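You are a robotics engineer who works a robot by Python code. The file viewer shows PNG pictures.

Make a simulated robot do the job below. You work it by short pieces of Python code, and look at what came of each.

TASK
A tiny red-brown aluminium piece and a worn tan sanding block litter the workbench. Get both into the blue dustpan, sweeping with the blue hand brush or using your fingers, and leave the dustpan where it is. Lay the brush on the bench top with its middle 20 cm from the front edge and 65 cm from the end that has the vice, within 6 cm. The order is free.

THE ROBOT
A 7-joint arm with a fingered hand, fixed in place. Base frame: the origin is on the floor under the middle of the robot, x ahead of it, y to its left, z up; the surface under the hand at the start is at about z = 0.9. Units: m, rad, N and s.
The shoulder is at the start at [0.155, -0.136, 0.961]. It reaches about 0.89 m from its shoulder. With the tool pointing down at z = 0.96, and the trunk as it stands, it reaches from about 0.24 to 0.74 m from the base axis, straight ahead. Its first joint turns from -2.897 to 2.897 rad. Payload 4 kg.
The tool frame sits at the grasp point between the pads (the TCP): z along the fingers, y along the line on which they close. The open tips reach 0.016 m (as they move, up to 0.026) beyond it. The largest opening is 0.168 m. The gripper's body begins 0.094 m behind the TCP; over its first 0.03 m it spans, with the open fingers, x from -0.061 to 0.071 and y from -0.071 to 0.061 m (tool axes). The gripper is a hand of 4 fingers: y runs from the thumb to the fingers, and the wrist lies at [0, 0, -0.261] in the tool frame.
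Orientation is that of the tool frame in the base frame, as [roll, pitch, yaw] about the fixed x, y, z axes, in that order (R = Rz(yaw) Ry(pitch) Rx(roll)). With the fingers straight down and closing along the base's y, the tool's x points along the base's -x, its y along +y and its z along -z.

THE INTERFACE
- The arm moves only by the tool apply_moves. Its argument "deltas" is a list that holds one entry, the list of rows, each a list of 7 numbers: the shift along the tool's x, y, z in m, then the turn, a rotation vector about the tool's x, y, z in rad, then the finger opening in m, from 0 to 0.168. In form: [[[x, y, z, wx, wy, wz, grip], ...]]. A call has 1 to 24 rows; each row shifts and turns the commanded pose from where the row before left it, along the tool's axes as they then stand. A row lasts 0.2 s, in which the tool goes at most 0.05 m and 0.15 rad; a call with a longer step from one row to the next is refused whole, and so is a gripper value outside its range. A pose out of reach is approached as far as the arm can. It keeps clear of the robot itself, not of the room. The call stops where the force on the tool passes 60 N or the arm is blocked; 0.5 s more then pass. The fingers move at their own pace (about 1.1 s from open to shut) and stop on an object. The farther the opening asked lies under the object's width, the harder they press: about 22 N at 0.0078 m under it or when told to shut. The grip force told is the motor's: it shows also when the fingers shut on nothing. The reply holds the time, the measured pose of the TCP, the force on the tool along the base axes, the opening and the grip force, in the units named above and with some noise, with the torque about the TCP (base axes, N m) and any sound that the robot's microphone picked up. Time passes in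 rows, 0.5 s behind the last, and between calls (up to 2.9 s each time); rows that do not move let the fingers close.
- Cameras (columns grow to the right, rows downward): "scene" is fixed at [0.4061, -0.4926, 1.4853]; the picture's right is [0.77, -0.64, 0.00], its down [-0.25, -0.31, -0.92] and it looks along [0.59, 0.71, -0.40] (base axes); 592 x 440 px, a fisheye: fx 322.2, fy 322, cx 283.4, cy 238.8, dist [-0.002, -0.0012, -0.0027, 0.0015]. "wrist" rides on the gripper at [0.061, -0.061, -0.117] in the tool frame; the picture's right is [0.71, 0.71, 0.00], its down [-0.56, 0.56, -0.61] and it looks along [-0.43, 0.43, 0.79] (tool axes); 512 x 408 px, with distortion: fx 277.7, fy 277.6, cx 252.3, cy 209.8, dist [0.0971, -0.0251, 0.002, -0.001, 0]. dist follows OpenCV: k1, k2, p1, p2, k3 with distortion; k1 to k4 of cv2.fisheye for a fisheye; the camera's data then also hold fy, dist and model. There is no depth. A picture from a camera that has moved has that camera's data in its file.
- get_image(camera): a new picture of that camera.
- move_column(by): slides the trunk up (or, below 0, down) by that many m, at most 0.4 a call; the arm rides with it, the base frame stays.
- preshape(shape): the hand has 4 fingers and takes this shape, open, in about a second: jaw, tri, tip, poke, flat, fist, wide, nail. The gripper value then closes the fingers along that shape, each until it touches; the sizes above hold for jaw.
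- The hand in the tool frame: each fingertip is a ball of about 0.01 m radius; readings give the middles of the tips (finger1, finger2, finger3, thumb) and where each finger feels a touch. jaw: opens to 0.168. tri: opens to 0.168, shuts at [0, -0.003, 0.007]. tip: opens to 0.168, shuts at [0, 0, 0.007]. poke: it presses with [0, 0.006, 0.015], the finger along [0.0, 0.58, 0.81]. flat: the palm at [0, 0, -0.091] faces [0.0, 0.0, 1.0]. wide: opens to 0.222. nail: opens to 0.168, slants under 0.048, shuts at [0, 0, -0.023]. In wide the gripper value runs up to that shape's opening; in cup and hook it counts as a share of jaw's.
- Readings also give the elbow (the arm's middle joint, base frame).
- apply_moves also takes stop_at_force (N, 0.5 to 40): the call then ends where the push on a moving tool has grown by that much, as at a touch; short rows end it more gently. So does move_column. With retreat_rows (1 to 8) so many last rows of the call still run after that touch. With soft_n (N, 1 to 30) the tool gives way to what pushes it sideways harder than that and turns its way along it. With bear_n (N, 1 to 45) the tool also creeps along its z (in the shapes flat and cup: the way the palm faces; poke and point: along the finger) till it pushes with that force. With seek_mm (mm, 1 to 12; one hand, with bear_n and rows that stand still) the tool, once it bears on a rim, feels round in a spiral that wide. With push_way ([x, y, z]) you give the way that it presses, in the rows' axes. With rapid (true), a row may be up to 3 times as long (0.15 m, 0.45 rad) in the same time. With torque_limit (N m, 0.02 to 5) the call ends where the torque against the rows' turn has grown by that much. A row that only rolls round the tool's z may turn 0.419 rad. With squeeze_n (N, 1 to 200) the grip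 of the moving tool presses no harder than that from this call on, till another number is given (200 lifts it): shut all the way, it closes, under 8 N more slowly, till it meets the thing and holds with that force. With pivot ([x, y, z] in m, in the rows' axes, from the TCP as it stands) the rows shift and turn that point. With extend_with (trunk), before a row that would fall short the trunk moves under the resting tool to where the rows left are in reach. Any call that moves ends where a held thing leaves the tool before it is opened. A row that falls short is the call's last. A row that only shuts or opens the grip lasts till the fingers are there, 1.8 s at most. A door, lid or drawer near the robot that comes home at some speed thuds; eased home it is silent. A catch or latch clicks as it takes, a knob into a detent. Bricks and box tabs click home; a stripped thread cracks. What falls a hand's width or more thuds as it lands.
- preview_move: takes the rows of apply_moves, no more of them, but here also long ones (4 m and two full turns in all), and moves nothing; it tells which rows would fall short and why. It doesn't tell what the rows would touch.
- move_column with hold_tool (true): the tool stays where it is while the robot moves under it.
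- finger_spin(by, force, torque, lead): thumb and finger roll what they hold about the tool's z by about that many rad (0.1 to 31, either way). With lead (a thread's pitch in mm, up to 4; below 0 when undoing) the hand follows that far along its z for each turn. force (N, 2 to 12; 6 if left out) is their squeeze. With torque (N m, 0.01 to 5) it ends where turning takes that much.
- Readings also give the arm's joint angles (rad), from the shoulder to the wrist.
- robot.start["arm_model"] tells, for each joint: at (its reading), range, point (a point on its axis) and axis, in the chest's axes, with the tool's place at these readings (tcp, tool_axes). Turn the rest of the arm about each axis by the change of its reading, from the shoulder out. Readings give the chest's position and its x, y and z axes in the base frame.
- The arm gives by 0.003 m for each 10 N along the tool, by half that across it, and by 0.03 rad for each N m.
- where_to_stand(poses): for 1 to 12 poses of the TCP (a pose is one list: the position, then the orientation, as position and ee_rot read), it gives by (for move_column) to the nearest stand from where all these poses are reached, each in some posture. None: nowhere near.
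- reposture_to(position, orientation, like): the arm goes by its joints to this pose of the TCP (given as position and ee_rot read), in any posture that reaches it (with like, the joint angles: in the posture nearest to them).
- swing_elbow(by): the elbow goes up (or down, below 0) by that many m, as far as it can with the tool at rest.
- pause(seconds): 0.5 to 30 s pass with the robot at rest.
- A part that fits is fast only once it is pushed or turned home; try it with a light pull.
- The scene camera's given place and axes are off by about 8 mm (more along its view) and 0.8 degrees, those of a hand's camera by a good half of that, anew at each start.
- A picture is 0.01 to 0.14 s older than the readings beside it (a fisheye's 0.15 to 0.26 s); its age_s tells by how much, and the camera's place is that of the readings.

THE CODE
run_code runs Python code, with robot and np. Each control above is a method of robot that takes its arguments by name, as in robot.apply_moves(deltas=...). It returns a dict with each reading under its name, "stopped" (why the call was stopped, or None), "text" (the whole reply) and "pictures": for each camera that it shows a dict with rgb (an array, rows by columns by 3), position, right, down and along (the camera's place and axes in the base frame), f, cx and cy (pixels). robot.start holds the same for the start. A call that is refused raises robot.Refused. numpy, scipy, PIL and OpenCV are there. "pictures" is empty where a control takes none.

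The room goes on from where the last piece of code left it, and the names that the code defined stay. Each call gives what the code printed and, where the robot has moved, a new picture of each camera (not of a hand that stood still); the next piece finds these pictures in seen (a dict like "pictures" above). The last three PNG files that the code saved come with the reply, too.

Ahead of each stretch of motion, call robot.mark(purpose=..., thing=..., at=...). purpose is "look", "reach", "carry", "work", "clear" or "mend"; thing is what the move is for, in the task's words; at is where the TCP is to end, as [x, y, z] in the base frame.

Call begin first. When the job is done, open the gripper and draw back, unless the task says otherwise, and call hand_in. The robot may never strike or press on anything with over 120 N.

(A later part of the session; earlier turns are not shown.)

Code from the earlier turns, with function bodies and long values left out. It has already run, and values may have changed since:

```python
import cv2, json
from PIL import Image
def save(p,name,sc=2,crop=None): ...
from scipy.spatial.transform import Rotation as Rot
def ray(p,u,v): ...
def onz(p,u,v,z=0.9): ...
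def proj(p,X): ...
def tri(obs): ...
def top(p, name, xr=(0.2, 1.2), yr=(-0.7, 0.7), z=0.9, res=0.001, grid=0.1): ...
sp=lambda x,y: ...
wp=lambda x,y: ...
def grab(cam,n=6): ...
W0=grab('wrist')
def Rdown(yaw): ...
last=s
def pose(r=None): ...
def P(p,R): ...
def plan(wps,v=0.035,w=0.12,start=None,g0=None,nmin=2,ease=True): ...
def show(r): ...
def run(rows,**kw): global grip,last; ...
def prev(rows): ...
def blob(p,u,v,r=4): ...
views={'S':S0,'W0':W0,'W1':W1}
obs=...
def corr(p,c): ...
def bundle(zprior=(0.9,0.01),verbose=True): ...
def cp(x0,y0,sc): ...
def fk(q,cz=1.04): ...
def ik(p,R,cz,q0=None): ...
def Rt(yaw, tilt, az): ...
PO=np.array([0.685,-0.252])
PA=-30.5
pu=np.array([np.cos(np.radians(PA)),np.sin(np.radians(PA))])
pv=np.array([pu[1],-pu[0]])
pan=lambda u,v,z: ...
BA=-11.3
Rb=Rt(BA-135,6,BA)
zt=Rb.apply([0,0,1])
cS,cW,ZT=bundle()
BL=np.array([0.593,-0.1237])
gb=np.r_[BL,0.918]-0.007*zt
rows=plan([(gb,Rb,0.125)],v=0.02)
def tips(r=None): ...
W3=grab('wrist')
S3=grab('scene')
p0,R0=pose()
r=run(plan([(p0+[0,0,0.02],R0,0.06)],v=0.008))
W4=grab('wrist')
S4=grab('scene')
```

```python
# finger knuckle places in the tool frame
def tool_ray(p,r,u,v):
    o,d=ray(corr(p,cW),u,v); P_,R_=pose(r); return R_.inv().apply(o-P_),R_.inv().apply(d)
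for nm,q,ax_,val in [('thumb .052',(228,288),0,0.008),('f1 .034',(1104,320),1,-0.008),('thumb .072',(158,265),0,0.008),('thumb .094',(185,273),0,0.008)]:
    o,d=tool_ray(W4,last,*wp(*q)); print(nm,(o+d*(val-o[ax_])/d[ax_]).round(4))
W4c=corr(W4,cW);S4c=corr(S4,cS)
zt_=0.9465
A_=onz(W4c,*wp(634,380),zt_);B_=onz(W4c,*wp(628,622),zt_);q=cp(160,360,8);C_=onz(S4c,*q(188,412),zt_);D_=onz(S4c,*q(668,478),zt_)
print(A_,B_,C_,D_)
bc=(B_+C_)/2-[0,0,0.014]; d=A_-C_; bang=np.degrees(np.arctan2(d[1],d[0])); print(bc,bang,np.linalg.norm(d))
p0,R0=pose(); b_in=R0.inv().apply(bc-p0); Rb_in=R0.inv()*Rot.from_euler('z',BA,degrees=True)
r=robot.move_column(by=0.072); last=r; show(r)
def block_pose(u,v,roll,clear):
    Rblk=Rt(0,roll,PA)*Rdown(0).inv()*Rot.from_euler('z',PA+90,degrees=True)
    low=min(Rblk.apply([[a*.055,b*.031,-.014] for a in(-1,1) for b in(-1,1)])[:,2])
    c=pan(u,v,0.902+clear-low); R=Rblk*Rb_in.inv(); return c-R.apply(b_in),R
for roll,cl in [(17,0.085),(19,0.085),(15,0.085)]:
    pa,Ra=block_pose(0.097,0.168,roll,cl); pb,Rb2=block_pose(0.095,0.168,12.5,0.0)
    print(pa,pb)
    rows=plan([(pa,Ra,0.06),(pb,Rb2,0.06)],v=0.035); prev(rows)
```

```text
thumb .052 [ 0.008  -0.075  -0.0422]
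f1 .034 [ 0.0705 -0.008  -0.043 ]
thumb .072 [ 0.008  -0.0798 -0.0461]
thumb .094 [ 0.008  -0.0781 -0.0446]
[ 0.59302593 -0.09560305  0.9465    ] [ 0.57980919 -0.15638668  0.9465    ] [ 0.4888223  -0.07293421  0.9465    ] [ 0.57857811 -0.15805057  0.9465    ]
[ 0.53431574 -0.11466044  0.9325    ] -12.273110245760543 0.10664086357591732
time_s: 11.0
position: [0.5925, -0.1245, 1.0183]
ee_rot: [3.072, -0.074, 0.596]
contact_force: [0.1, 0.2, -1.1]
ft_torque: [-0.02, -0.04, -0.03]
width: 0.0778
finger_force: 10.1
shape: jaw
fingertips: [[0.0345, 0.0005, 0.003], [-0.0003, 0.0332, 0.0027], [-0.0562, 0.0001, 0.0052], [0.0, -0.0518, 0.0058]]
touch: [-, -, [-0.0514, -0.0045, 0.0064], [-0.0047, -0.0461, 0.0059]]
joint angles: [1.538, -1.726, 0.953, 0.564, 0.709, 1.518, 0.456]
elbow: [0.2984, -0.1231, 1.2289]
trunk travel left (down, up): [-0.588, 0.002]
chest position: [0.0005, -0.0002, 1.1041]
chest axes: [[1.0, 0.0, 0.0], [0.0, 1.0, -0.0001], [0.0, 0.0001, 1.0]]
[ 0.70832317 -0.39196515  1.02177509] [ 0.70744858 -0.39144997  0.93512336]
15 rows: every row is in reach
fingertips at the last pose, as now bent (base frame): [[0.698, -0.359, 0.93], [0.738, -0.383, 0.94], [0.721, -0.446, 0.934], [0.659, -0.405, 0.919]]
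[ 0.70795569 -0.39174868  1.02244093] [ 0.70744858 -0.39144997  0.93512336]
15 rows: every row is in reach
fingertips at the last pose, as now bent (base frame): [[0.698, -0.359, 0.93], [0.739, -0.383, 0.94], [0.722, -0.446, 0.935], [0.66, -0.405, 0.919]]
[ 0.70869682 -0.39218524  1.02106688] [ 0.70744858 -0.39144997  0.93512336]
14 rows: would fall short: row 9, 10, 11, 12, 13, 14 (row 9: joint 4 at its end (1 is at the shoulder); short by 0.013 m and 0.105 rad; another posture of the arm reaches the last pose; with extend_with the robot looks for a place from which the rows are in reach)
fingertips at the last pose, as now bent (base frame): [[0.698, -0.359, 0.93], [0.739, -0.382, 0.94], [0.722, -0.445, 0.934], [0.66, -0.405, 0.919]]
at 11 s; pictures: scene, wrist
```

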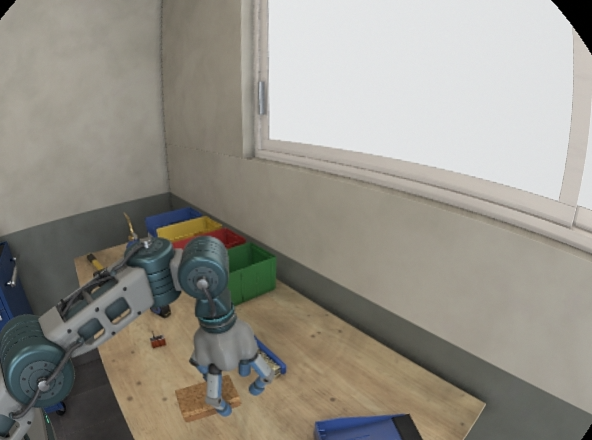

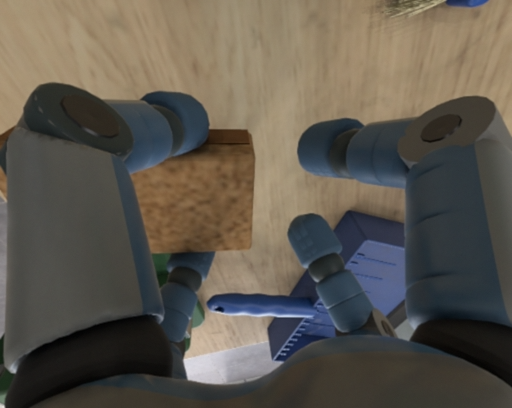

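```python
pa,Ra=block_pose(0.097,0.168,18,0.085); pm,Rm=block_pose(0.097,0.168,16,0.045)
robot.mark(purpose='carry',thing='sanding block',at=[float(x) for x in pb])
rows=plan([(pa,Ra,0.06),(pm,Rm,0.06)],v=0.028,w=0.11); prev(rows)
r=run(rows); print(pm,tips())
W5=grab('wrist');save(W5,'w5.png',2.5)
W5c=corr(W5,cW)
def drawpan(p,name,sc=2.5,extra=[]):
    im=cv2.resize(p['rgb'],None,fx=sc,fy=sc,interpolation=cv2.INTER_CUBIC)
    segs=[[pan(0,0,.9),pan(.212,0,.9)],[pan(.212,0,.9),pan(.212,.242,.9)],[pan(.212,.242,.9),pan(0,.24,.9)],[pan(0,.24,.9),pan(0,0,.9)],[pan(0,0,.948),pan(0,.24,.948)]]+extra
    for a,b in segs:
        uv=(proj(p,np.linspace(a,b,25))+.5)*sc-.5
        for x,y in uv:
            if 0<=x<im.shape[1] and 0<=y<im.shape[0]: cv2.circle(im,(int(x),int(y)),2,(255,255,0),-1)
    Image.fromarray(im).save(name)
drawpan(W5c,'w5.png')
```

```text
14 rows: every row is in reach
fingertips at the last pose, as now bent (base frame): [[0.7, -0.36, 0.975], [0.739, -0.383, 0.988], [0.723, -0.446, 0.983], [0.662, -0.407, 0.963]]
time_s: 14.5
position: [0.7055, -0.3928, 0.9806]
ee_rot: [2.876, 0.123, 1.821]
contact_force: [0.0, 0.4, 0.0]
ft_torque: [0.01, -0.02, -0.02]
width: 0.078
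finger_force: 9.8
shape: jaw
fingertips: [[0.0345, 0.0005, 0.003], [-0.0003, 0.0332, 0.0027], [-0.0547, -0.0002, 0.0057], [0.0003, -0.0511, 0.007]]
touch: [-, -, [-0.0502, -0.0043, 0.006], [-0.0047, -0.0461, 0.0056]]
joint angles: [0.901, -0.351, 1.133, 0.389, -0.442, 1.325, -0.374]
elbow: [0.3788, -0.2614, 1.1803]
joints allow a turn about the tool's z of: [3.491, -2.793]
trunk travel left (down, up): [-0.588, 0.002]
chest position: [0.0007, 0.0001, 1.103]
chest axes: [[1.0, 0.0, 0.0001], [0.0, 1.0, 0.0003], [-0.0001, -0.0003, 1.0]]
[ 0.70850926 -0.39207476  0.98142623] [[ 0.6983 -0.3596  0.9736]
 [ 0.7371 -0.3843  0.9867]
 [ 0.7204 -0.4457  0.9818]
 [ 0.66   -0.4067  0.9605]]
at 14 s; pictures: scene, wrist, w5.png
```

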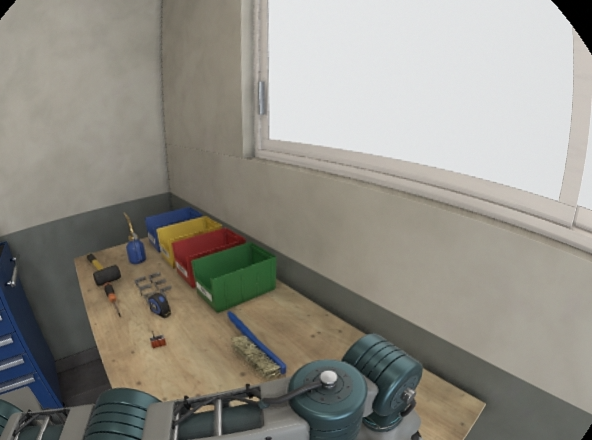

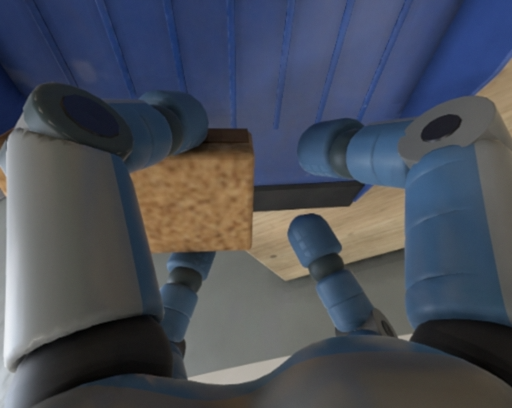

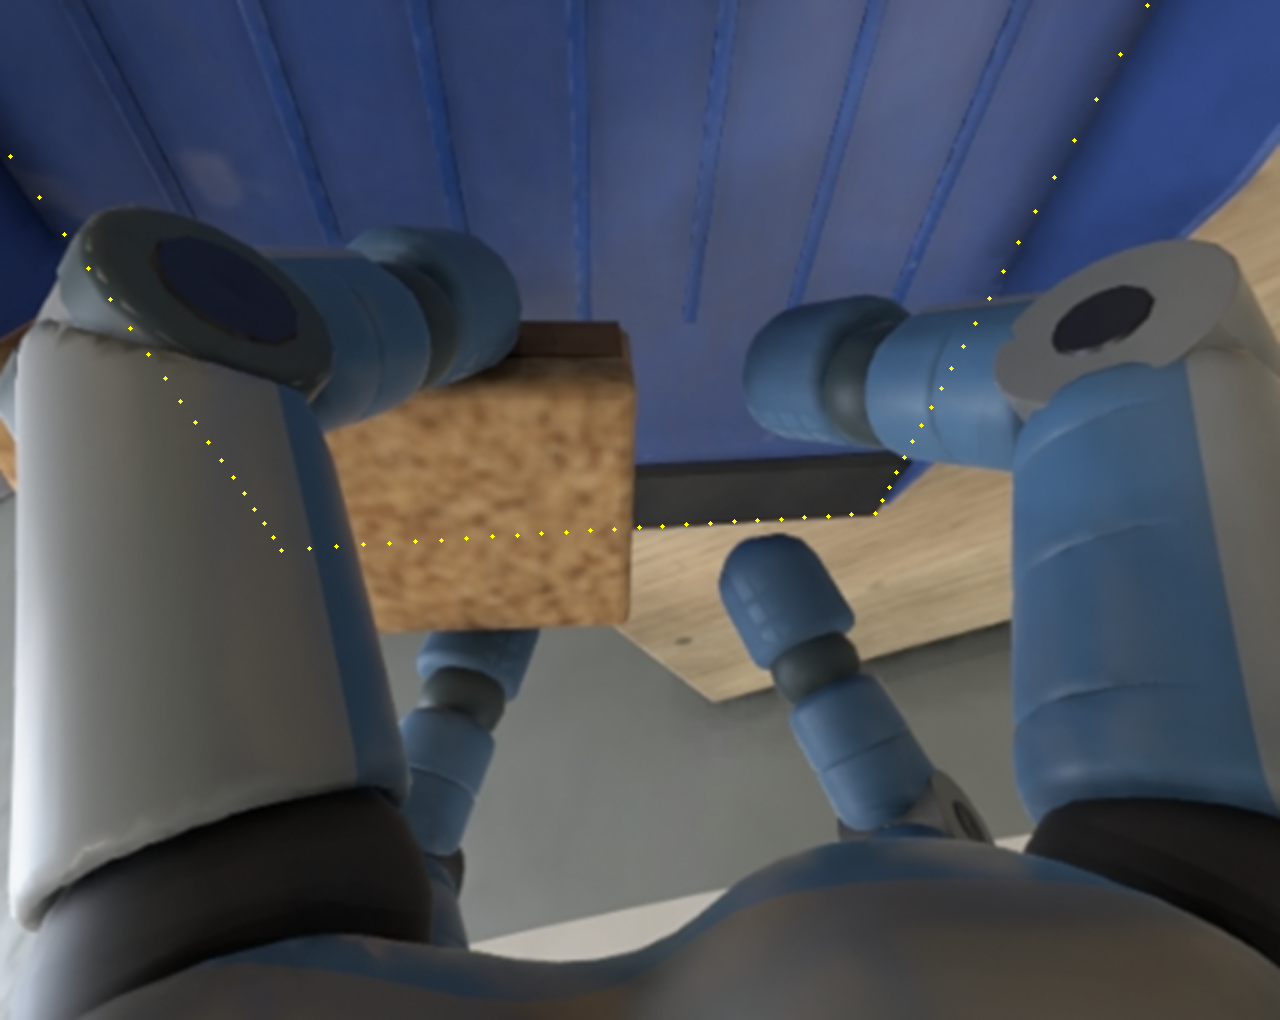

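```python
pb,Rb2=block_pose(0.095,0.167,12.5,-0.002)
rows=plan([(pb,Rb2,0.06)],v=0.012,ease=False); prev(rows)
r=run(rows,stop_at_force=2.5); print(r['stopped'],pb,tips())
```

```text
4 rows: every row is in reach
fingertips at the last pose, as now bent (base frame): [[0.701, -0.358, 0.929], [0.742, -0.381, 0.939], [0.725, -0.443, 0.933], [0.663, -0.404, 0.916]]
time_s: 17.2
position: [0.7089, -0.3887, 0.9353]
ee_rot: [2.919, 0.081, 1.831]
contact_force: [0.2, -0.9, 1.7]
ft_torque: [-0.08, 0.11, 0.01]
width: 0.078
finger_force: 9.7
shape: jaw
fingertips: [[0.0345, 0.0005, 0.003], [-0.0003, 0.0332, 0.0027], [-0.0547, -0.0002, 0.0057], [0.0003, -0.0511, 0.007]]
touch: [-, -, [-0.0495, -0.0046, 0.0061], [-0.0049, -0.0468, 0.007]]
joint angles: [0.731, -0.141, 1.194, 0.422, -0.428, 1.295, -0.433]
elbow: [0.3968, -0.2562, 1.1655]
joints allow a turn about the tool's z of: [3.491, -2.618]
trunk travel left (down, up): [-0.588, 0.002]
chest position: [0.0013, 0.0014, 1.1021]
chest axes: [[1.0, -0.0001, -0.0006], [0.0001, 1.0, -0.0005], [0.0006, 0.0005, 1.0]]
None [ 0.70795612 -0.39058834  0.93312336] [[ 0.7012 -0.3554  0.9297]
 [ 0.7407 -0.3801  0.94  ]
 [ 0.7241 -0.4415  0.9341]
 [ 0.6625 -0.4023  0.9172]]
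at 17 s; pictures: scene, wrist
```

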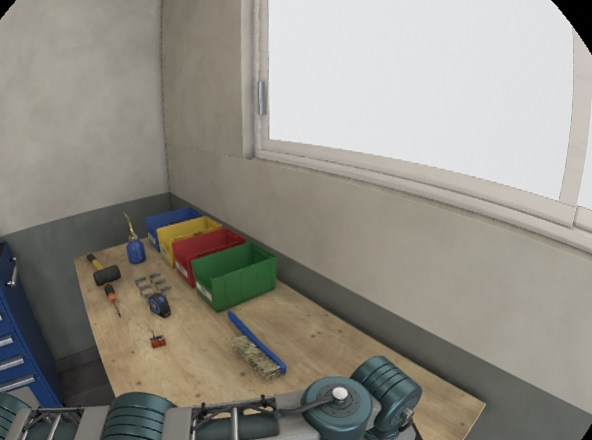

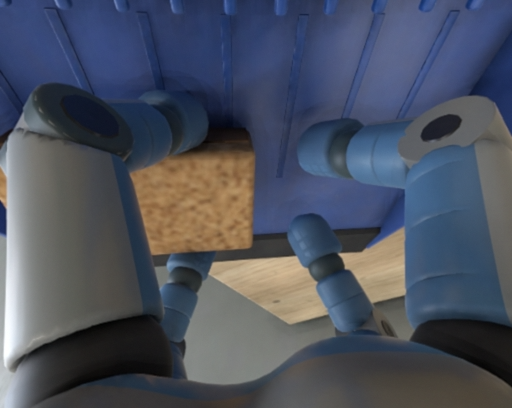

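```python
pa2=pan(0.085,0.10,1.025)
robot.mark(purpose='clear',thing='sanding block',at=[float(x) for x in pa2])
r=run([[0,0,0,0,0,0,0.115]]); print(tips())
if np.linalg.norm(r['contact_force'])<4:
    p0,R0=pose()
    rows=plan([(p0+[0,0,0.04],Rm,0.115),(pa2,Ra,0.115)],v=0.025); prev(rows); r=run(rows)
    W6=grab('wrist');drawpan(corr(W6,cW),'w6.png');S6=grab('scene',10)
    save(S6,'a.png',16,(135,318,185,360)); top(corr(S6,cS),'ts.png',xr=(0.35,0.85),yr=(-0.15,0.55),res=0.0006,grid=0.05)
```

```text
time_s: 19.3
position: [0.7083, -0.3894, 0.9343]
ee_rot: [2.923, 0.082, 1.83]
contact_force: [0.4, -0.5, 1.2]
mean force: [-0.22, 0.15, 1.41]
ft_torque: [-0.03, 0.13, 0.0]
width: 0.1145
finger_force: 0.2
shape: jaw
fingertips: [[0.0656, 0.0003, 0.0078], [0.0008, 0.0664, 0.0071], [-0.0676, 0.0, 0.0065], [-0.0002, -0.0671, 0.0071]]
touch: [-, -, -, [0.0056, -0.0725, 0.0165]]
joint angles: [0.709, -0.113, 1.194, 0.421, -0.428, 1.299, -0.44]
elbow: [0.3999, -0.2525, 1.1647]
joints allow a turn about the tool's z of: [3.491, -2.618]
trunk travel left (down, up): [-0.588, 0.002]
chest position: [0.0001, 0.0, 1.1017]
chest axes: [[1.0, 0.0, 0.0002], [0.0, 1.0, -0.0001], [-0.0002, 0.0001, 1.0]]
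[[ 0.6936 -0.3263  0.9214]
 [ 0.7721 -0.371   0.9417]
 [ 0.7271 -0.4547  0.9335]
 [ 0.647  -0.4077  0.9129]]
5 rows: every row is in reach
fingertips at the last pose, as now bent (base frame): [[0.694, -0.319, 1.008], [0.771, -0.364, 1.037], [0.727, -0.447, 1.029], [0.649, -0.401, 0.999]]
time_s: 21.4
position: [0.7082, -0.3813, 1.0268]
ee_rot: [2.848, 0.15, 1.827]
contact_force: [0.4, 0.1, 0.7]
ft_torque: [0.01, 0.02, -0.01]
width: 0.115
finger_force: 0.2
shape: jaw
fingertips: [[0.0656, 0.0003, 0.0078], [0.0, 0.0671, 0.0065], [-0.0676, 0.0, 0.0065], [-0.0002, -0.0671, 0.0071]]
joint angles: [0.874, -0.333, 1.012, 0.466, -0.459, 1.326, -0.356]
elbow: [0.3741, -0.2504, 1.2092]
joints allow a turn about the tool's z of: [3.491, -2.793]
trunk travel left (down, up): [-0.588, 0.002]
chest position: [0.0002, -0.0001, 1.1017]
chest axes: [[1.0, 0.0, 0.0001], [0.0, 1.0, 0.0001], [-0.0001, -0.0001, 1.0]]
at 21 s; pictures: scene, wrist, w6.png, a.png, ts.png
```

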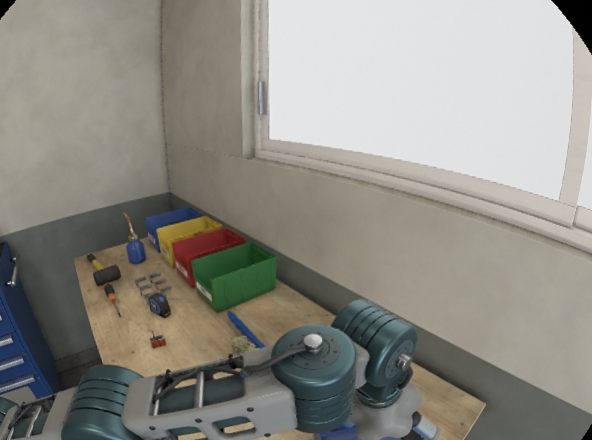

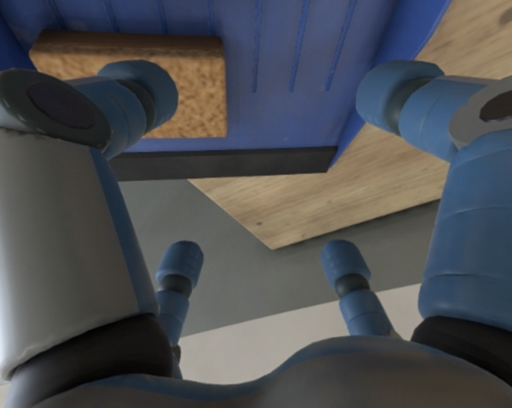

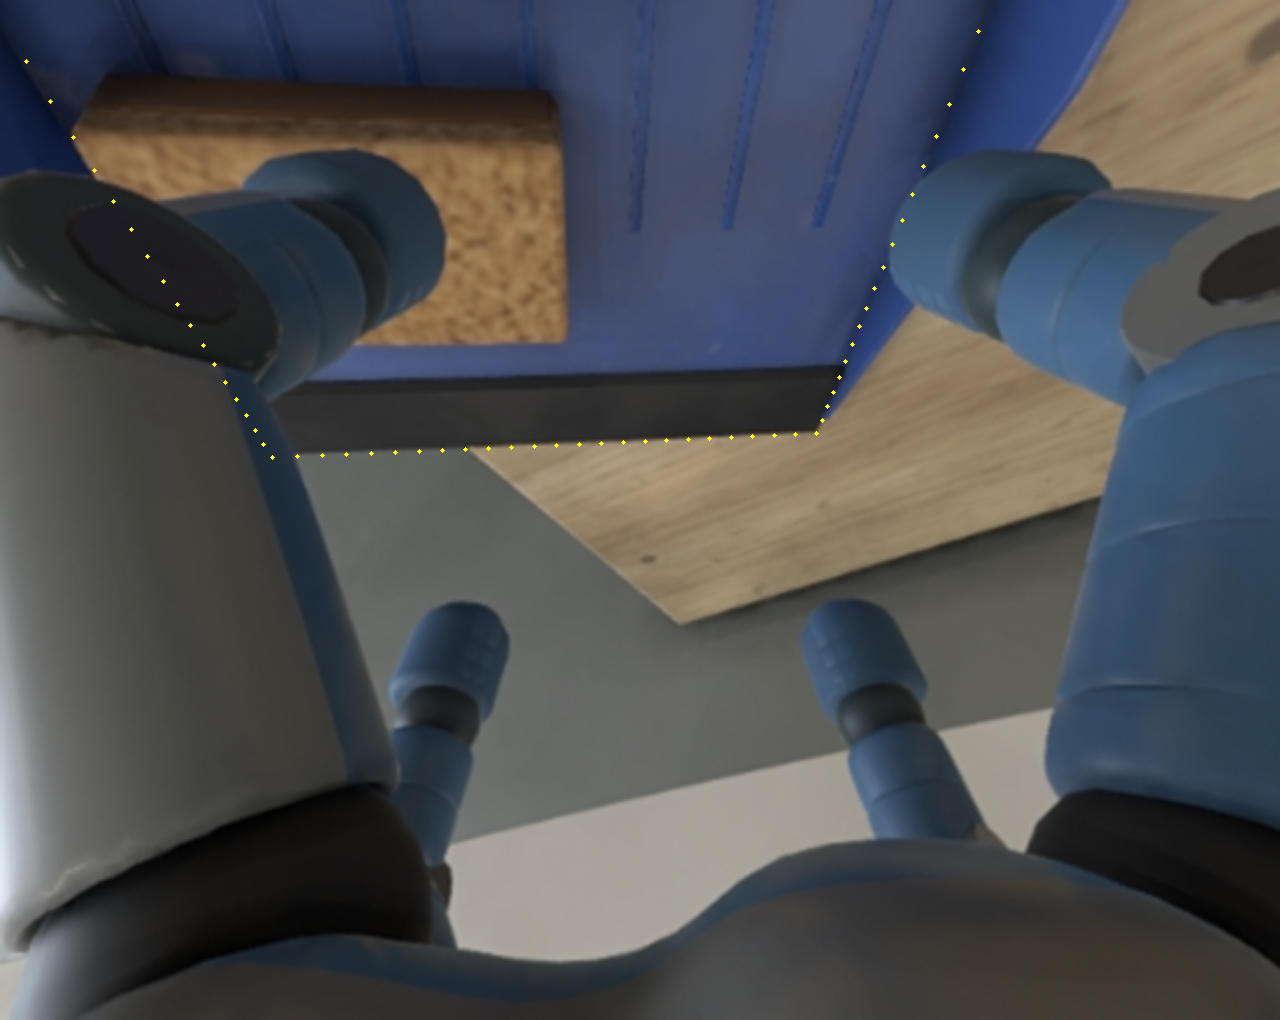

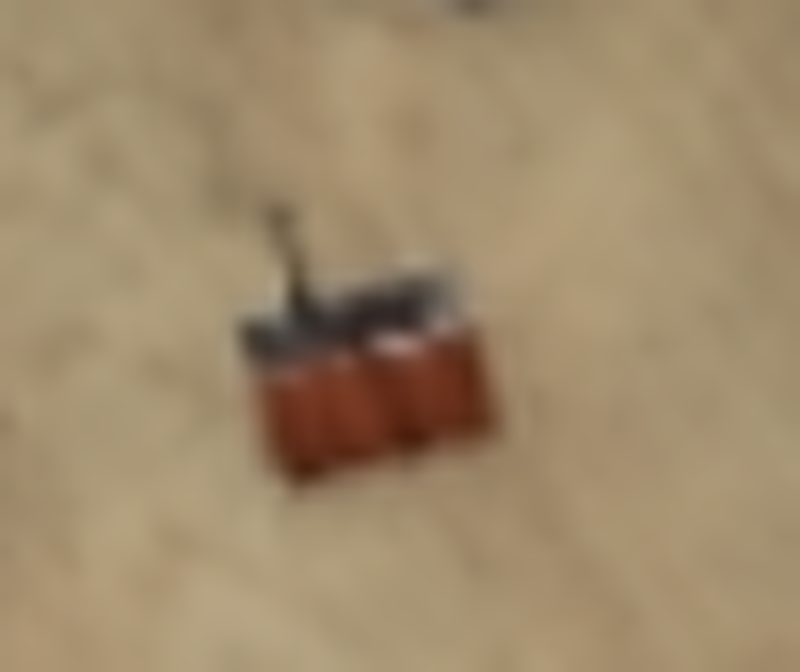

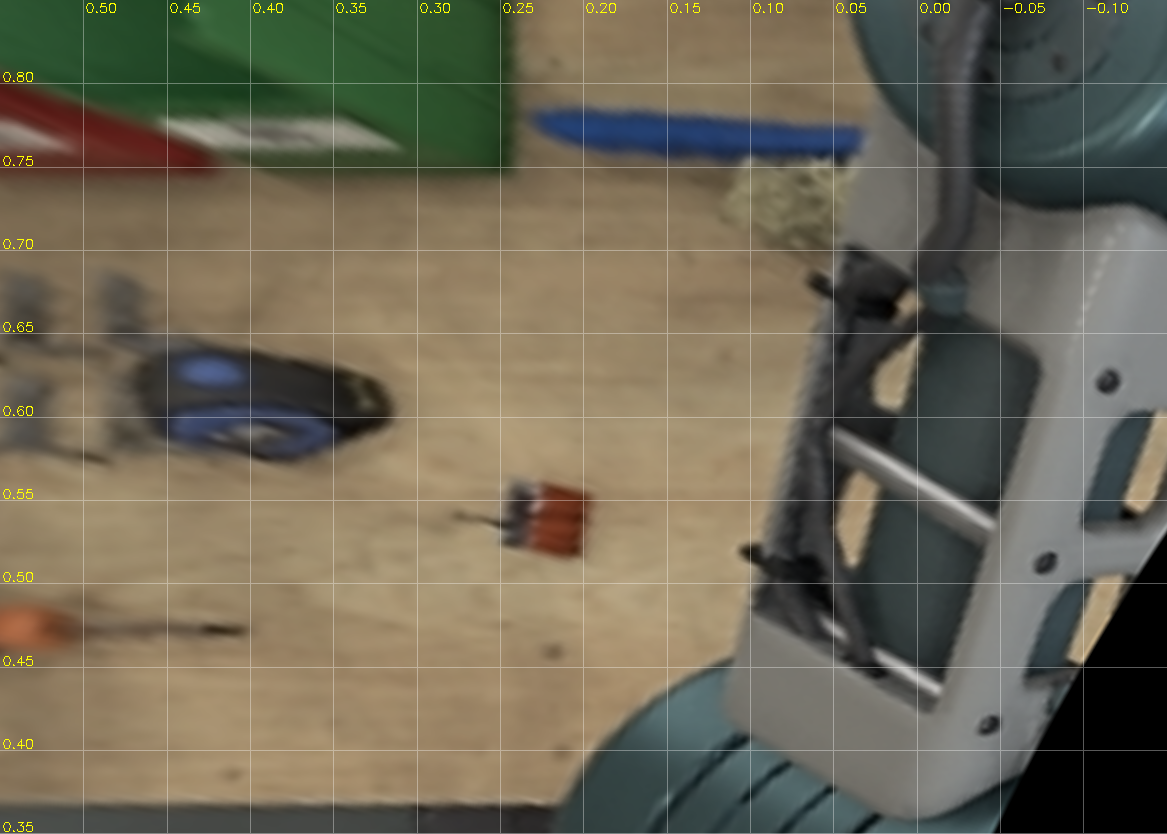

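```python
W6c=corr(W6,cW)
def topan(X): return np.array([(X[:2]-PO)@pu,(X[:2]-PO)@pv]).round(4)
print('block',[topan(onz(W6c,*wp(*q),z)) for q,z in [((108,74),0.903),((552,92),0.903),((567,343),0.93)]])
print('bench corner',onz(W6c,*wp(682,624),ZT),onz(W6c,*wp(472,451),ZT))
robot.mark(purpose='reach',thing='red-brown aluminium piece',at=[0.535,0.21,0.92])
rows=plan([((0.535,0.205,1.005),Rdown(-103),0.10)],v=0.04); prev(rows); r=run(rows)
W7=grab('wrist');save(W7,'w7.png',2.5)
```

```text
block [array([0.0625, 0.2223]), array([0.0641, 0.1143]), array([0.126 , 0.1143])]
bench corner [ 1.01378649 -0.49666682  0.89981389] [ 0.78801528 -0.49700793  0.89981389]
17 rows: every row is in reach
fingertips at the last pose, as now bent (base frame): [[0.55, 0.269, 0.995], [0.601, 0.19, 0.995], [0.52, 0.138, 0.995], [0.47, 0.22, 0.995]]
time_s: 25.3
position: [0.5354, 0.2034, 1.0006]
ee_rot: [3.138, 0.005, 1.346]
contact_force: [-0.1, -0.4, 0.1]
ft_torque: [-0.03, 0.01, -0.04]
width: 0.1005
finger_force: 0.0
shape: jaw
fingertips: [[0.0601, 0.0003, 0.0067], [-0.0001, 0.0598, 0.0071], [-0.0604, 0.0004, 0.0069], [-0.0002, -0.0602, 0.0069]]
joint angles: [1.023, -1.712, 0.976, 0.567, -0.271, 1.6, 1.187]
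elbow: [0.3294, 0.0111, 1.2164]
joints allow a turn about the tool's z of: [3.316, -5.236]
trunk travel left (down, up): [-0.588, 0.002]
chest position: [-0.0003, -0.0013, 1.1006]
chest axes: [[1.0, 0.0, 0.0002], [0.0, 1.0, 0.0002], [-0.0002, -0.0002, 1.0]]
at 25 s; pictures: scene, wrist, w7.png
```

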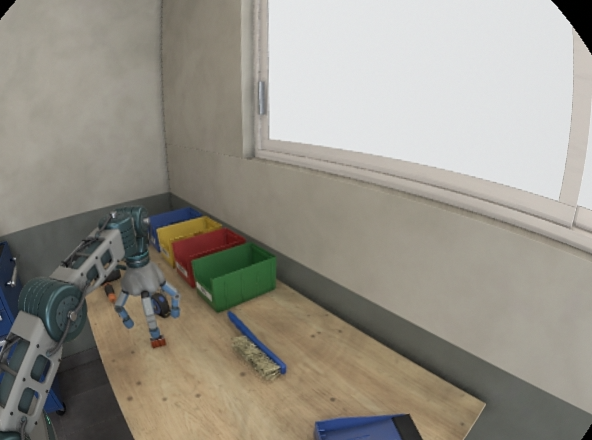

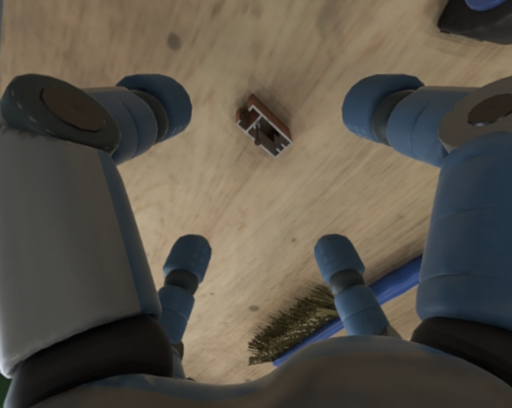

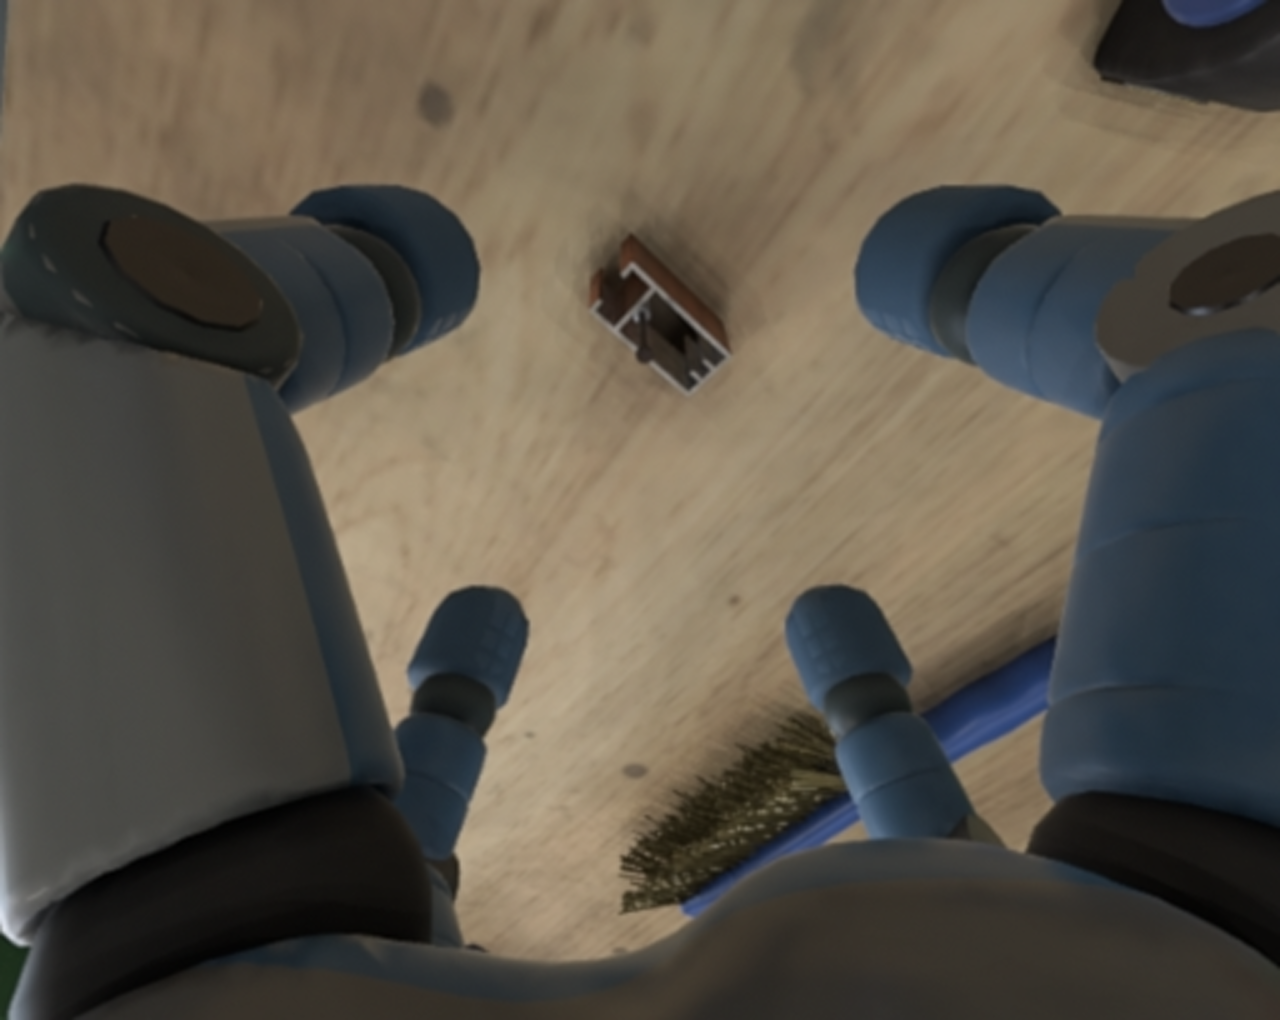

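```python
save(W7,'a.png',14,(228,86,300,166))
views['W7']=W7
obs['H'].append(('W7',*blob(W7,*wp(435,104),11)))
obs['E'].append(('W7',*blob(W7,*wp(635,770),6)))
cS,cW,ZT=bundle()
W7c=corr(W7,cW);S6c=corr(S6,cS);W0c=corr(W0,cW)
q6=cp(135,318,16);q0=cp(320,235,14)
print('top near-left',tri([(W7c,*wp(593,309)),(S6c,*q6(255,378))]))
print('top near-right',tri([(W7c,*wp(690,394)),(S6c,*q6(478,325)),(W0c,*q0(275,487))]))
print('screw',tri([(W7c,*wp(644,354)),(S6c,*q6(279,213))]))
print('bottom',onz(W0c,*q0(232,345),ZT),onz(W0c,*q0(510,237),ZT),onz(S6c,*q6(295,490),ZT),onz(S6c,*q6(502,437),ZT),onz(W7c,*wp(631,233),ZT))
for z in (0.92,0.925,0.93):
    c=np.array([onz(W7c,*wp(*q),z) for q in [(632,262),(732,353),(690,395),(592,309)]]);print(c.round(4),c.mean(0),np.linalg.norm(c-np.roll(c,1,0),axis=1))
    d=(c[1]-c[0])+(c[2]-c[3]);print(np.degrees(np.arctan2(d[1],d[0])))
```

```text
scene [ 0.0002 -0.0028 -0.0015 -0.0013 -0.0076 -0.0038] wrist [-0.0056  0.      0.0023 -0.004  -0.0004 -0.0013] z 0.899 cost 6.235808210856558
[ 0.  -0.2 -0.3 -0.1 -0.1  0.1 -0.1  0.1  0.  -0.1  0.1  0.1 -0.1 -0.6
  0.3 -0.1 -0.  -0.1  0.4  0.4  0.1 -0.4 -0.1  0.1 -0.2  0.1  0.   0.
  0.   0.1  0.7  0.7 -0.2 -0.2 -0.   0.2 -0.  -0.1 -0.  -0.1  0.1  0.9
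 -0.5  0.1 -0.   0.2  0.4  0.2 -0.3  0.5 -0.1 -0.5 -0.2 -0.5 -0.5  0.1
 -0.2  0.4  0.2 -0.7 -0.2 -0.3 -0.1  0.   0.4 -0.   0.2  0.1 -0.  -0.
 -0.1  0.   0.   0.   0.  -0.  -0.3 -1.7  0.9  0.4]
A [ 0.4528 -0.1687]
B [ 0.5457 -0.0125]
C [ 0.7794 -0.2084]
D [ 0.9245 -0.477 ]
E [ 0.6693 -0.0148]
F [0.3976 0.0632]
G [0.3978 0.2142]
H [0.4575 0.2204]
I [0.473  0.0193]
panlip [ 0.8683 -0.3609]
B2 [ 0.6052 -0.0153]
panBL [ 0.6855 -0.2517]
bolt [ 0.4515 -0.2433  0.9198]
pantop [ 0.6845 -0.2503  0.9477]
spot [ 0.5764 -0.1242  0.9271]
spot2 [ 0.5401 -0.138   0.9268]
spot3 [ 0.6288 -0.1585  0.9262]
hole [ 0.5231 -0.2937  0.9605]
top near-left (array([0.51542944, 0.20484318, 0.92372643]), [0.0003, 0.0003])
top near-right (array([0.55410877, 0.1975499 , 0.92285038]), [0.0002, 0.0004, 0.0006])
screw (array([0.52838117, 0.21114815, 0.94984649]), [0.0001, 0.0001])
bottom [0.55283259 0.19675769 0.89903132] [0.5143749  0.20441334 0.89903132] [0.51579724 0.2029778  0.89903132] [0.55297854 0.19603077 0.89903132] [0.51779777 0.22148457 0.89903132]
[[0.5188 0.2204 0.92  ]
 [0.5581 0.214  0.92  ]
 [0.5555 0.196  0.92  ]
 [0.5161 0.2033 0.92  ]] [0.53713323 0.2084418  0.92      ] [0.01733192 0.03982638 0.0181588  0.04014388]
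-9.89029148561734
[[0.518  0.2218 0.925 ]
 [0.5563 0.2155 0.925 ]
 [0.5537 0.198  0.925 ]
 [0.5153 0.2051 0.925 ]] [0.53580602 0.21012205 0.925     ] [0.01688821 0.0388068  0.01769393 0.03911617]
-9.890291485617297
[[0.5171 0.2232 0.93  ]
 [0.5544 0.2171 0.93  ]
 [0.5519 0.2    0.93  ]
 [0.5145 0.2069 0.93  ]] [0.5344788  0.21180231 0.93      ] [0.0164445  0.03778722 0.01722905 0.03808847]
-9.890291485617313
at 25 s; pictures: a.png
```

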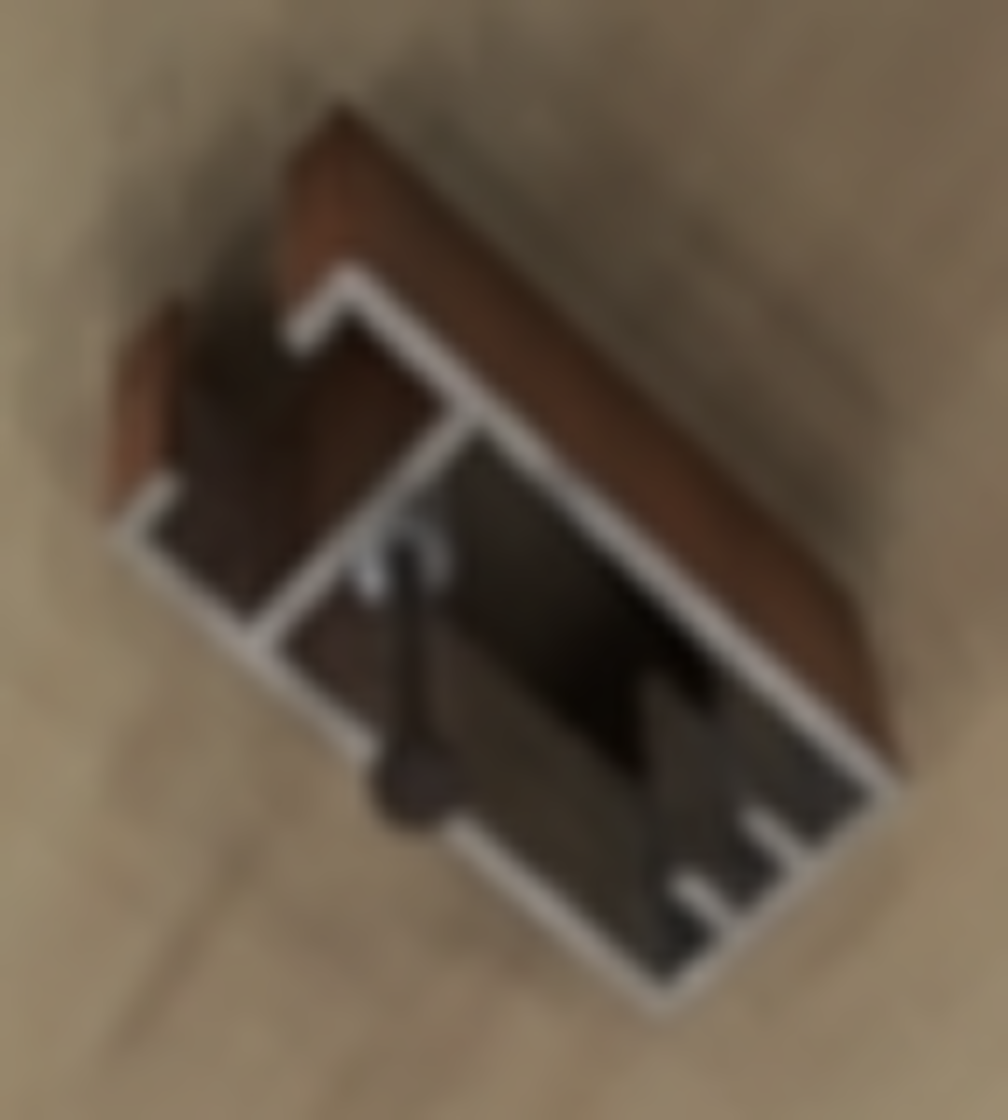

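```python
RC=np.array([0.5362,0.2096]); Rr=Rt(-100,7,-55); zr=Rr.apply([0,0,1])
gr=np.r_[RC,0.9155]-0.007*zr
rows=plan([(gr-0.04*zr,Rr,0.068),(gr,Rr,0.068)],v=0.016); prev(rows); r=run(rows); print(gr,tips(),tips().mean(0))
W8=grab('wrist');save(W8,'w8.png',2.5)
```

```text
7 rows: every row is in reach
fingertips at the last pose, as now bent (base frame): [[0.547, 0.27, 0.912], [0.595, 0.201, 0.922], [0.525, 0.152, 0.922], [0.477, 0.221, 0.912]]
time_s: 27.2
position: [0.5361, 0.2115, 0.9229]
ee_rot: [3.062, 0.08, 1.391]
contact_force: [-0.1, 0.1, -0.1]
ft_torque: [0.03, -0.01, -0.05]
width: 0.0681
finger_force: 0.1
shape: jaw
fingertips: [[0.0428, 0.0002, 0.0077], [0.0003, 0.0439, 0.0076], [-0.0431, 0.0001, 0.0065], [-0.0007, -0.0429, 0.0057]]
joint angles: [0.986, -1.676, 1.367, 0.106, -0.836, 1.726, 1.695]
elbow: [0.356, 0.0301, 1.1244]
joints allow a turn about the tool's z of: [1.396, -5.236]
trunk travel left (down, up): [-0.584, 0.006]
chest position: [0.0002, 0.0003, 1.1044]
chest axes: [[1.0, 0.0, 0.0], [0.0, 1.0, -0.0001], [0.0, 0.0001, 1.0]]
[0.53571069 0.21029881 0.92244782] [[0.5444 0.2527 0.9118]
 [0.5797 0.2035 0.9188]
 [0.5289 0.1686 0.9199]
 [0.4942 0.2177 0.9139]] [0.5368   0.210625 0.9161  ]
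at 27 s; pictures: scene, wrist, w8.png
```

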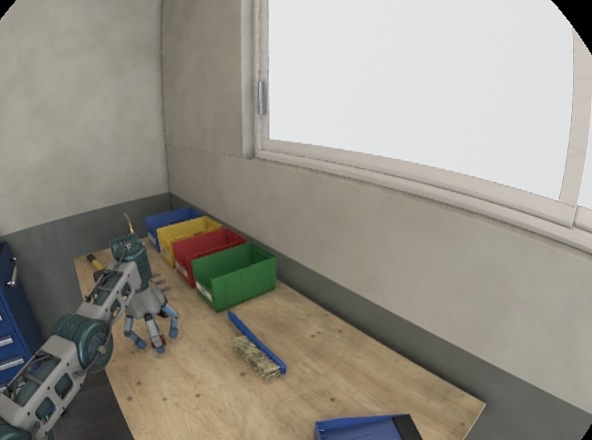

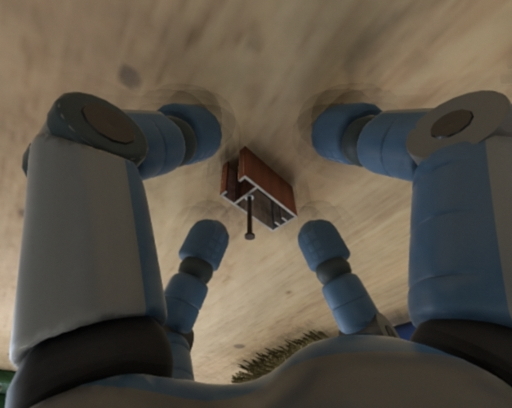

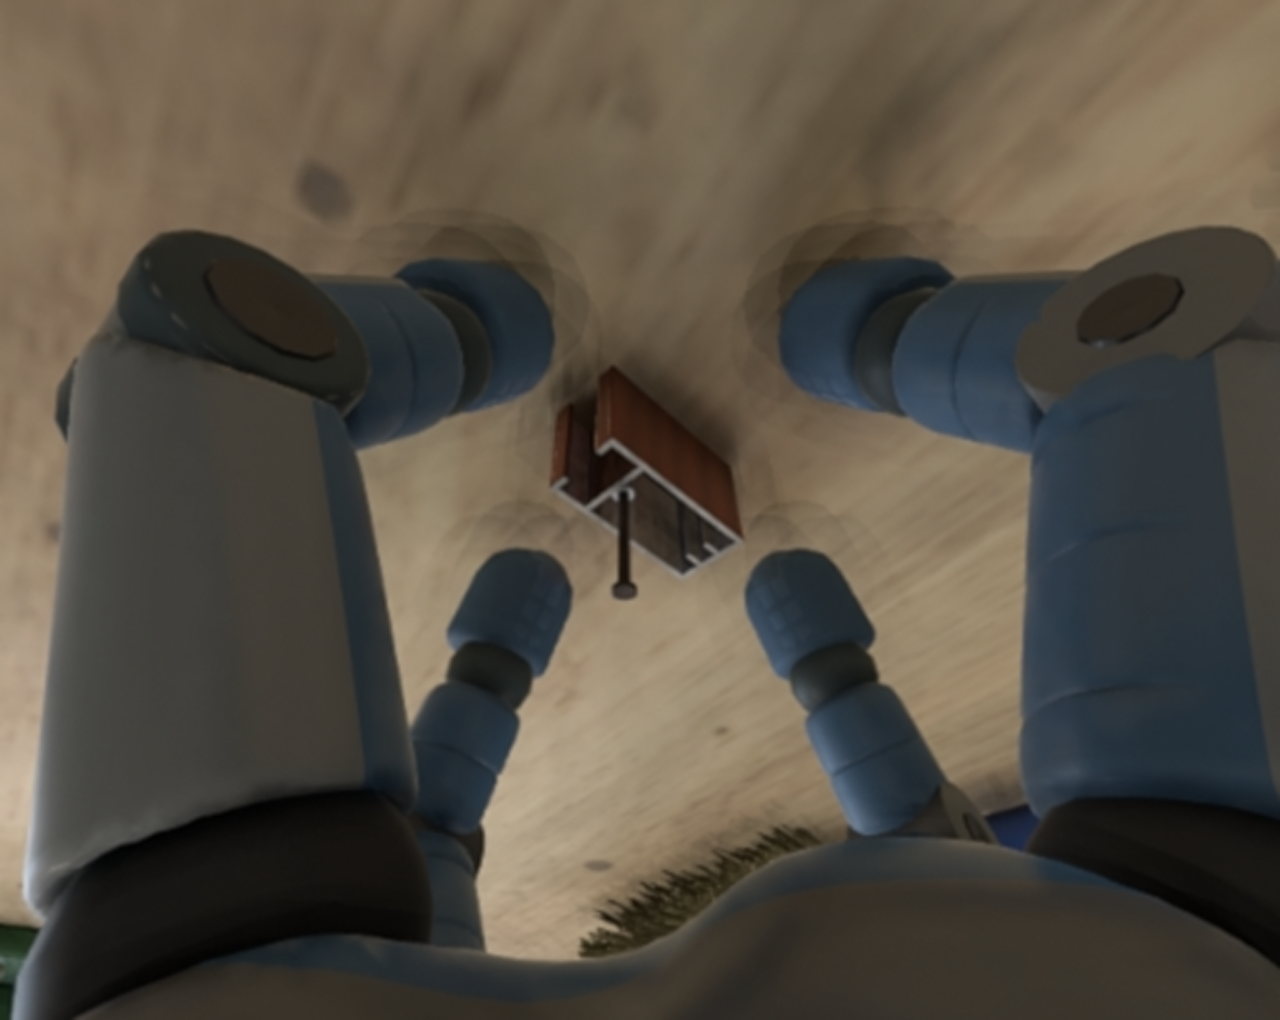

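```python
r=run([[0,0,0,0,0,0,0.0]],squeeze_n=6); print(tips())
W9=grab('wrist');save(W9,'w9.png',2.5)
```

```text
time_s: 29.2
position: [0.5361, 0.2113, 0.9231]
ee_rot: [3.059, 0.082, 1.394]
contact_force: [0.2, -0.2, 0.0]
mean force: [0.03, 0.12, 0.0]
ft_torque: [0.05, -0.01, -0.01]
width: 0.0318
finger_force: 0.1
shape: jaw
fingertips: [[0.0175, 0.0001, 0.0076], [0.0002, 0.0272, 0.007], [-0.0217, 0.0004, 0.0057], [-0.0003, -0.0286, 0.0071]]
touch: [-, -, -, [-0.0005, -0.0224, 0.0069]]
joint angles: [0.986, -1.676, 1.367, 0.108, -0.834, 1.726, 1.693]
elbow: [0.3558, 0.0307, 1.1209]
joints allow a turn about the tool's z of: [1.396, -5.236]
trunk travel left (down, up): [-0.588, 0.002]
chest position: [0.0002, 0.0003, 1.1044]
chest axes: [[1.0, 0.0, 0.0], [0.0, 1.0, -0.0001], [0.0, 0.0001, 1.0]]
[[0.5398 0.2277 0.9141]
 [0.5633 0.2062 0.9184]
 [0.5331 0.1894 0.9192]
 [0.5084 0.2152 0.9137]]
at 29 s; pictures: scene, wrist, w9.png
```

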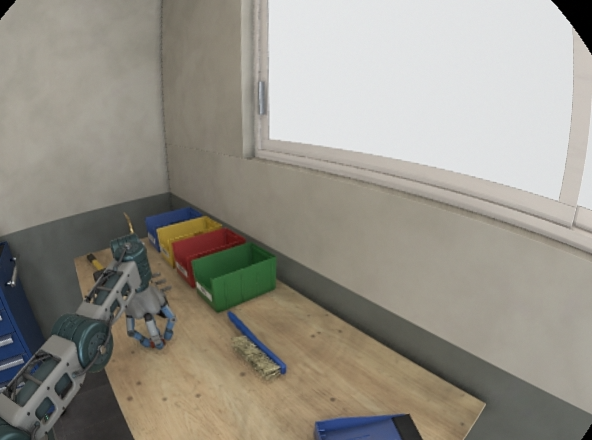

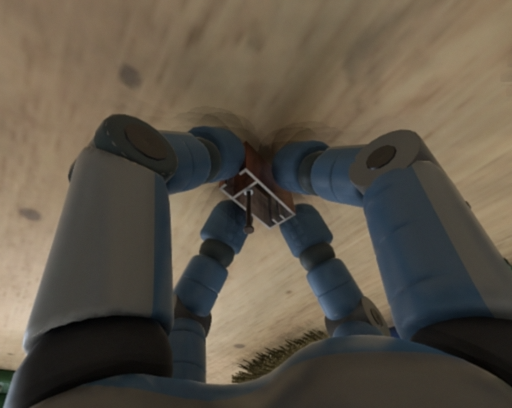

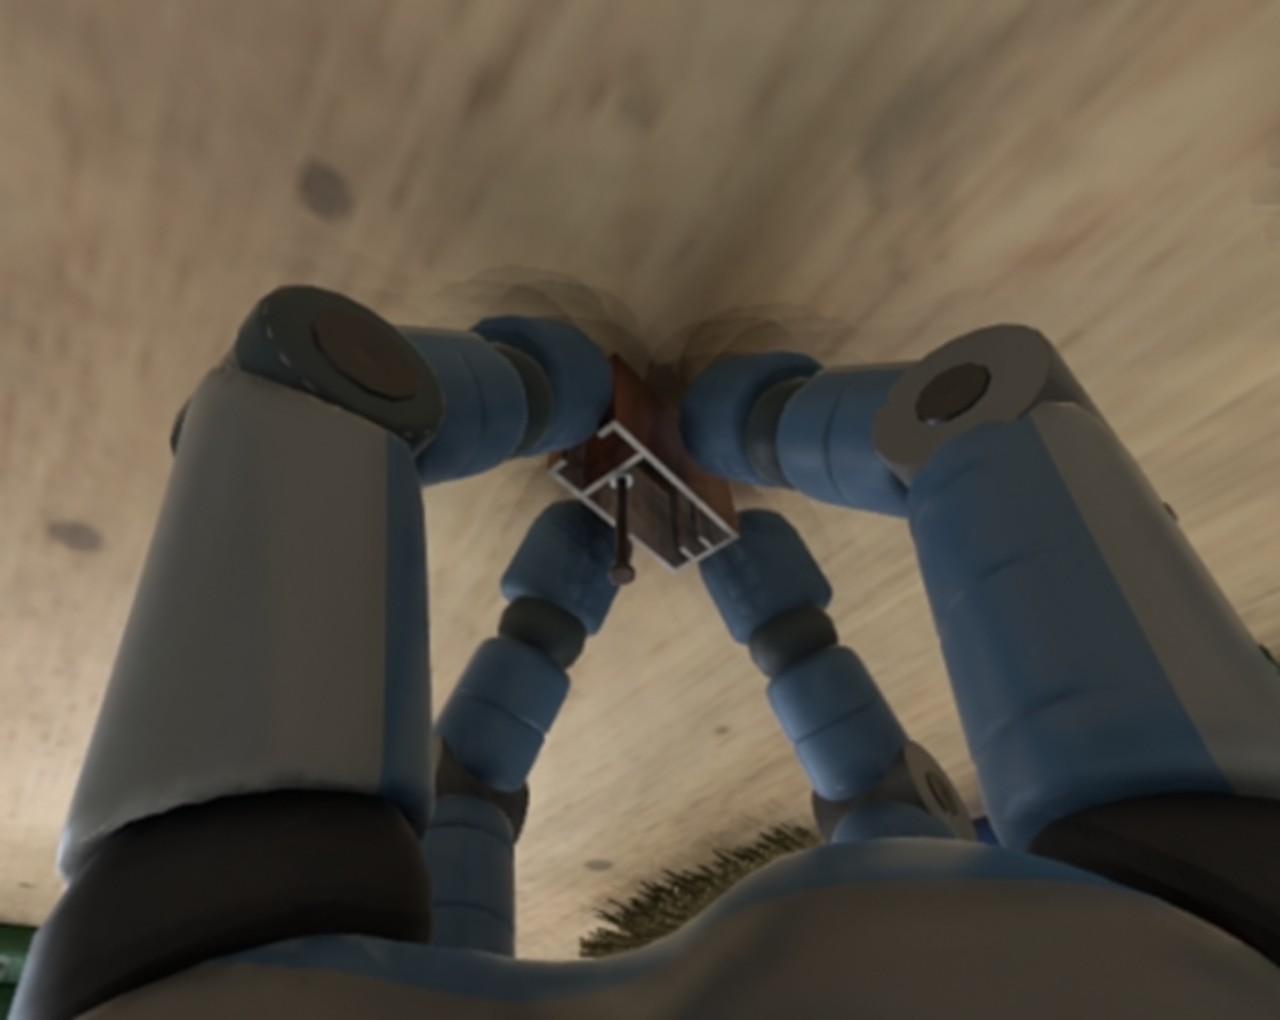

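```python
r=run([[0,0,0,0,0,0,0.0]]*3); print(tips())
W9=grab('wrist',3);save(W9,'w9.png',2.5)
```

```text
time_s: 30.3
position: [0.5361, 0.2113, 0.923]
ee_rot: [3.059, 0.082, 1.394]
contact_force: [-0.7, 0.6, 0.0]
mean force: [0.13, -0.01, 0.24]
ft_torque: [-0.01, 0.01, 0.01]
width: 0.0293
finger_force: 4.2
shape: jaw
fingertips: [[0.0143, -0.0001, 0.005], [0.0002, 0.0253, 0.0058], [-0.0191, 0.0, 0.006], [-0.0004, -0.0256, 0.0059]]
touch: [[0.006, -0.0016, 0.0072], [0.0009, 0.0175, 0.005], [-0.0119, 0.0001, 0.0055], [0.0014, -0.0227, 0.0062]]
joint angles: [0.986, -1.676, 1.367, 0.108, -0.834, 1.726, 1.693]
elbow: [0.3551, 0.0318, 1.1202]
joints allow a turn about the tool's z of: [1.396, -5.236]
trunk travel left (down, up): [-0.588, 0.002]
chest position: [0.0002, 0.0003, 1.1044]
chest axes: [[1.0, 0.0, 0.0], [0.0, 1.0, -0.0001], [0.0, 0.0001, 1.0]]
[[0.5388 0.2249 0.9169]
 [0.5614 0.2067 0.9193]
 [0.5332 0.192  0.9186]
 [0.5113 0.2147 0.9151]]
at 30 s; pictures: scene, wrist, w9.png
```

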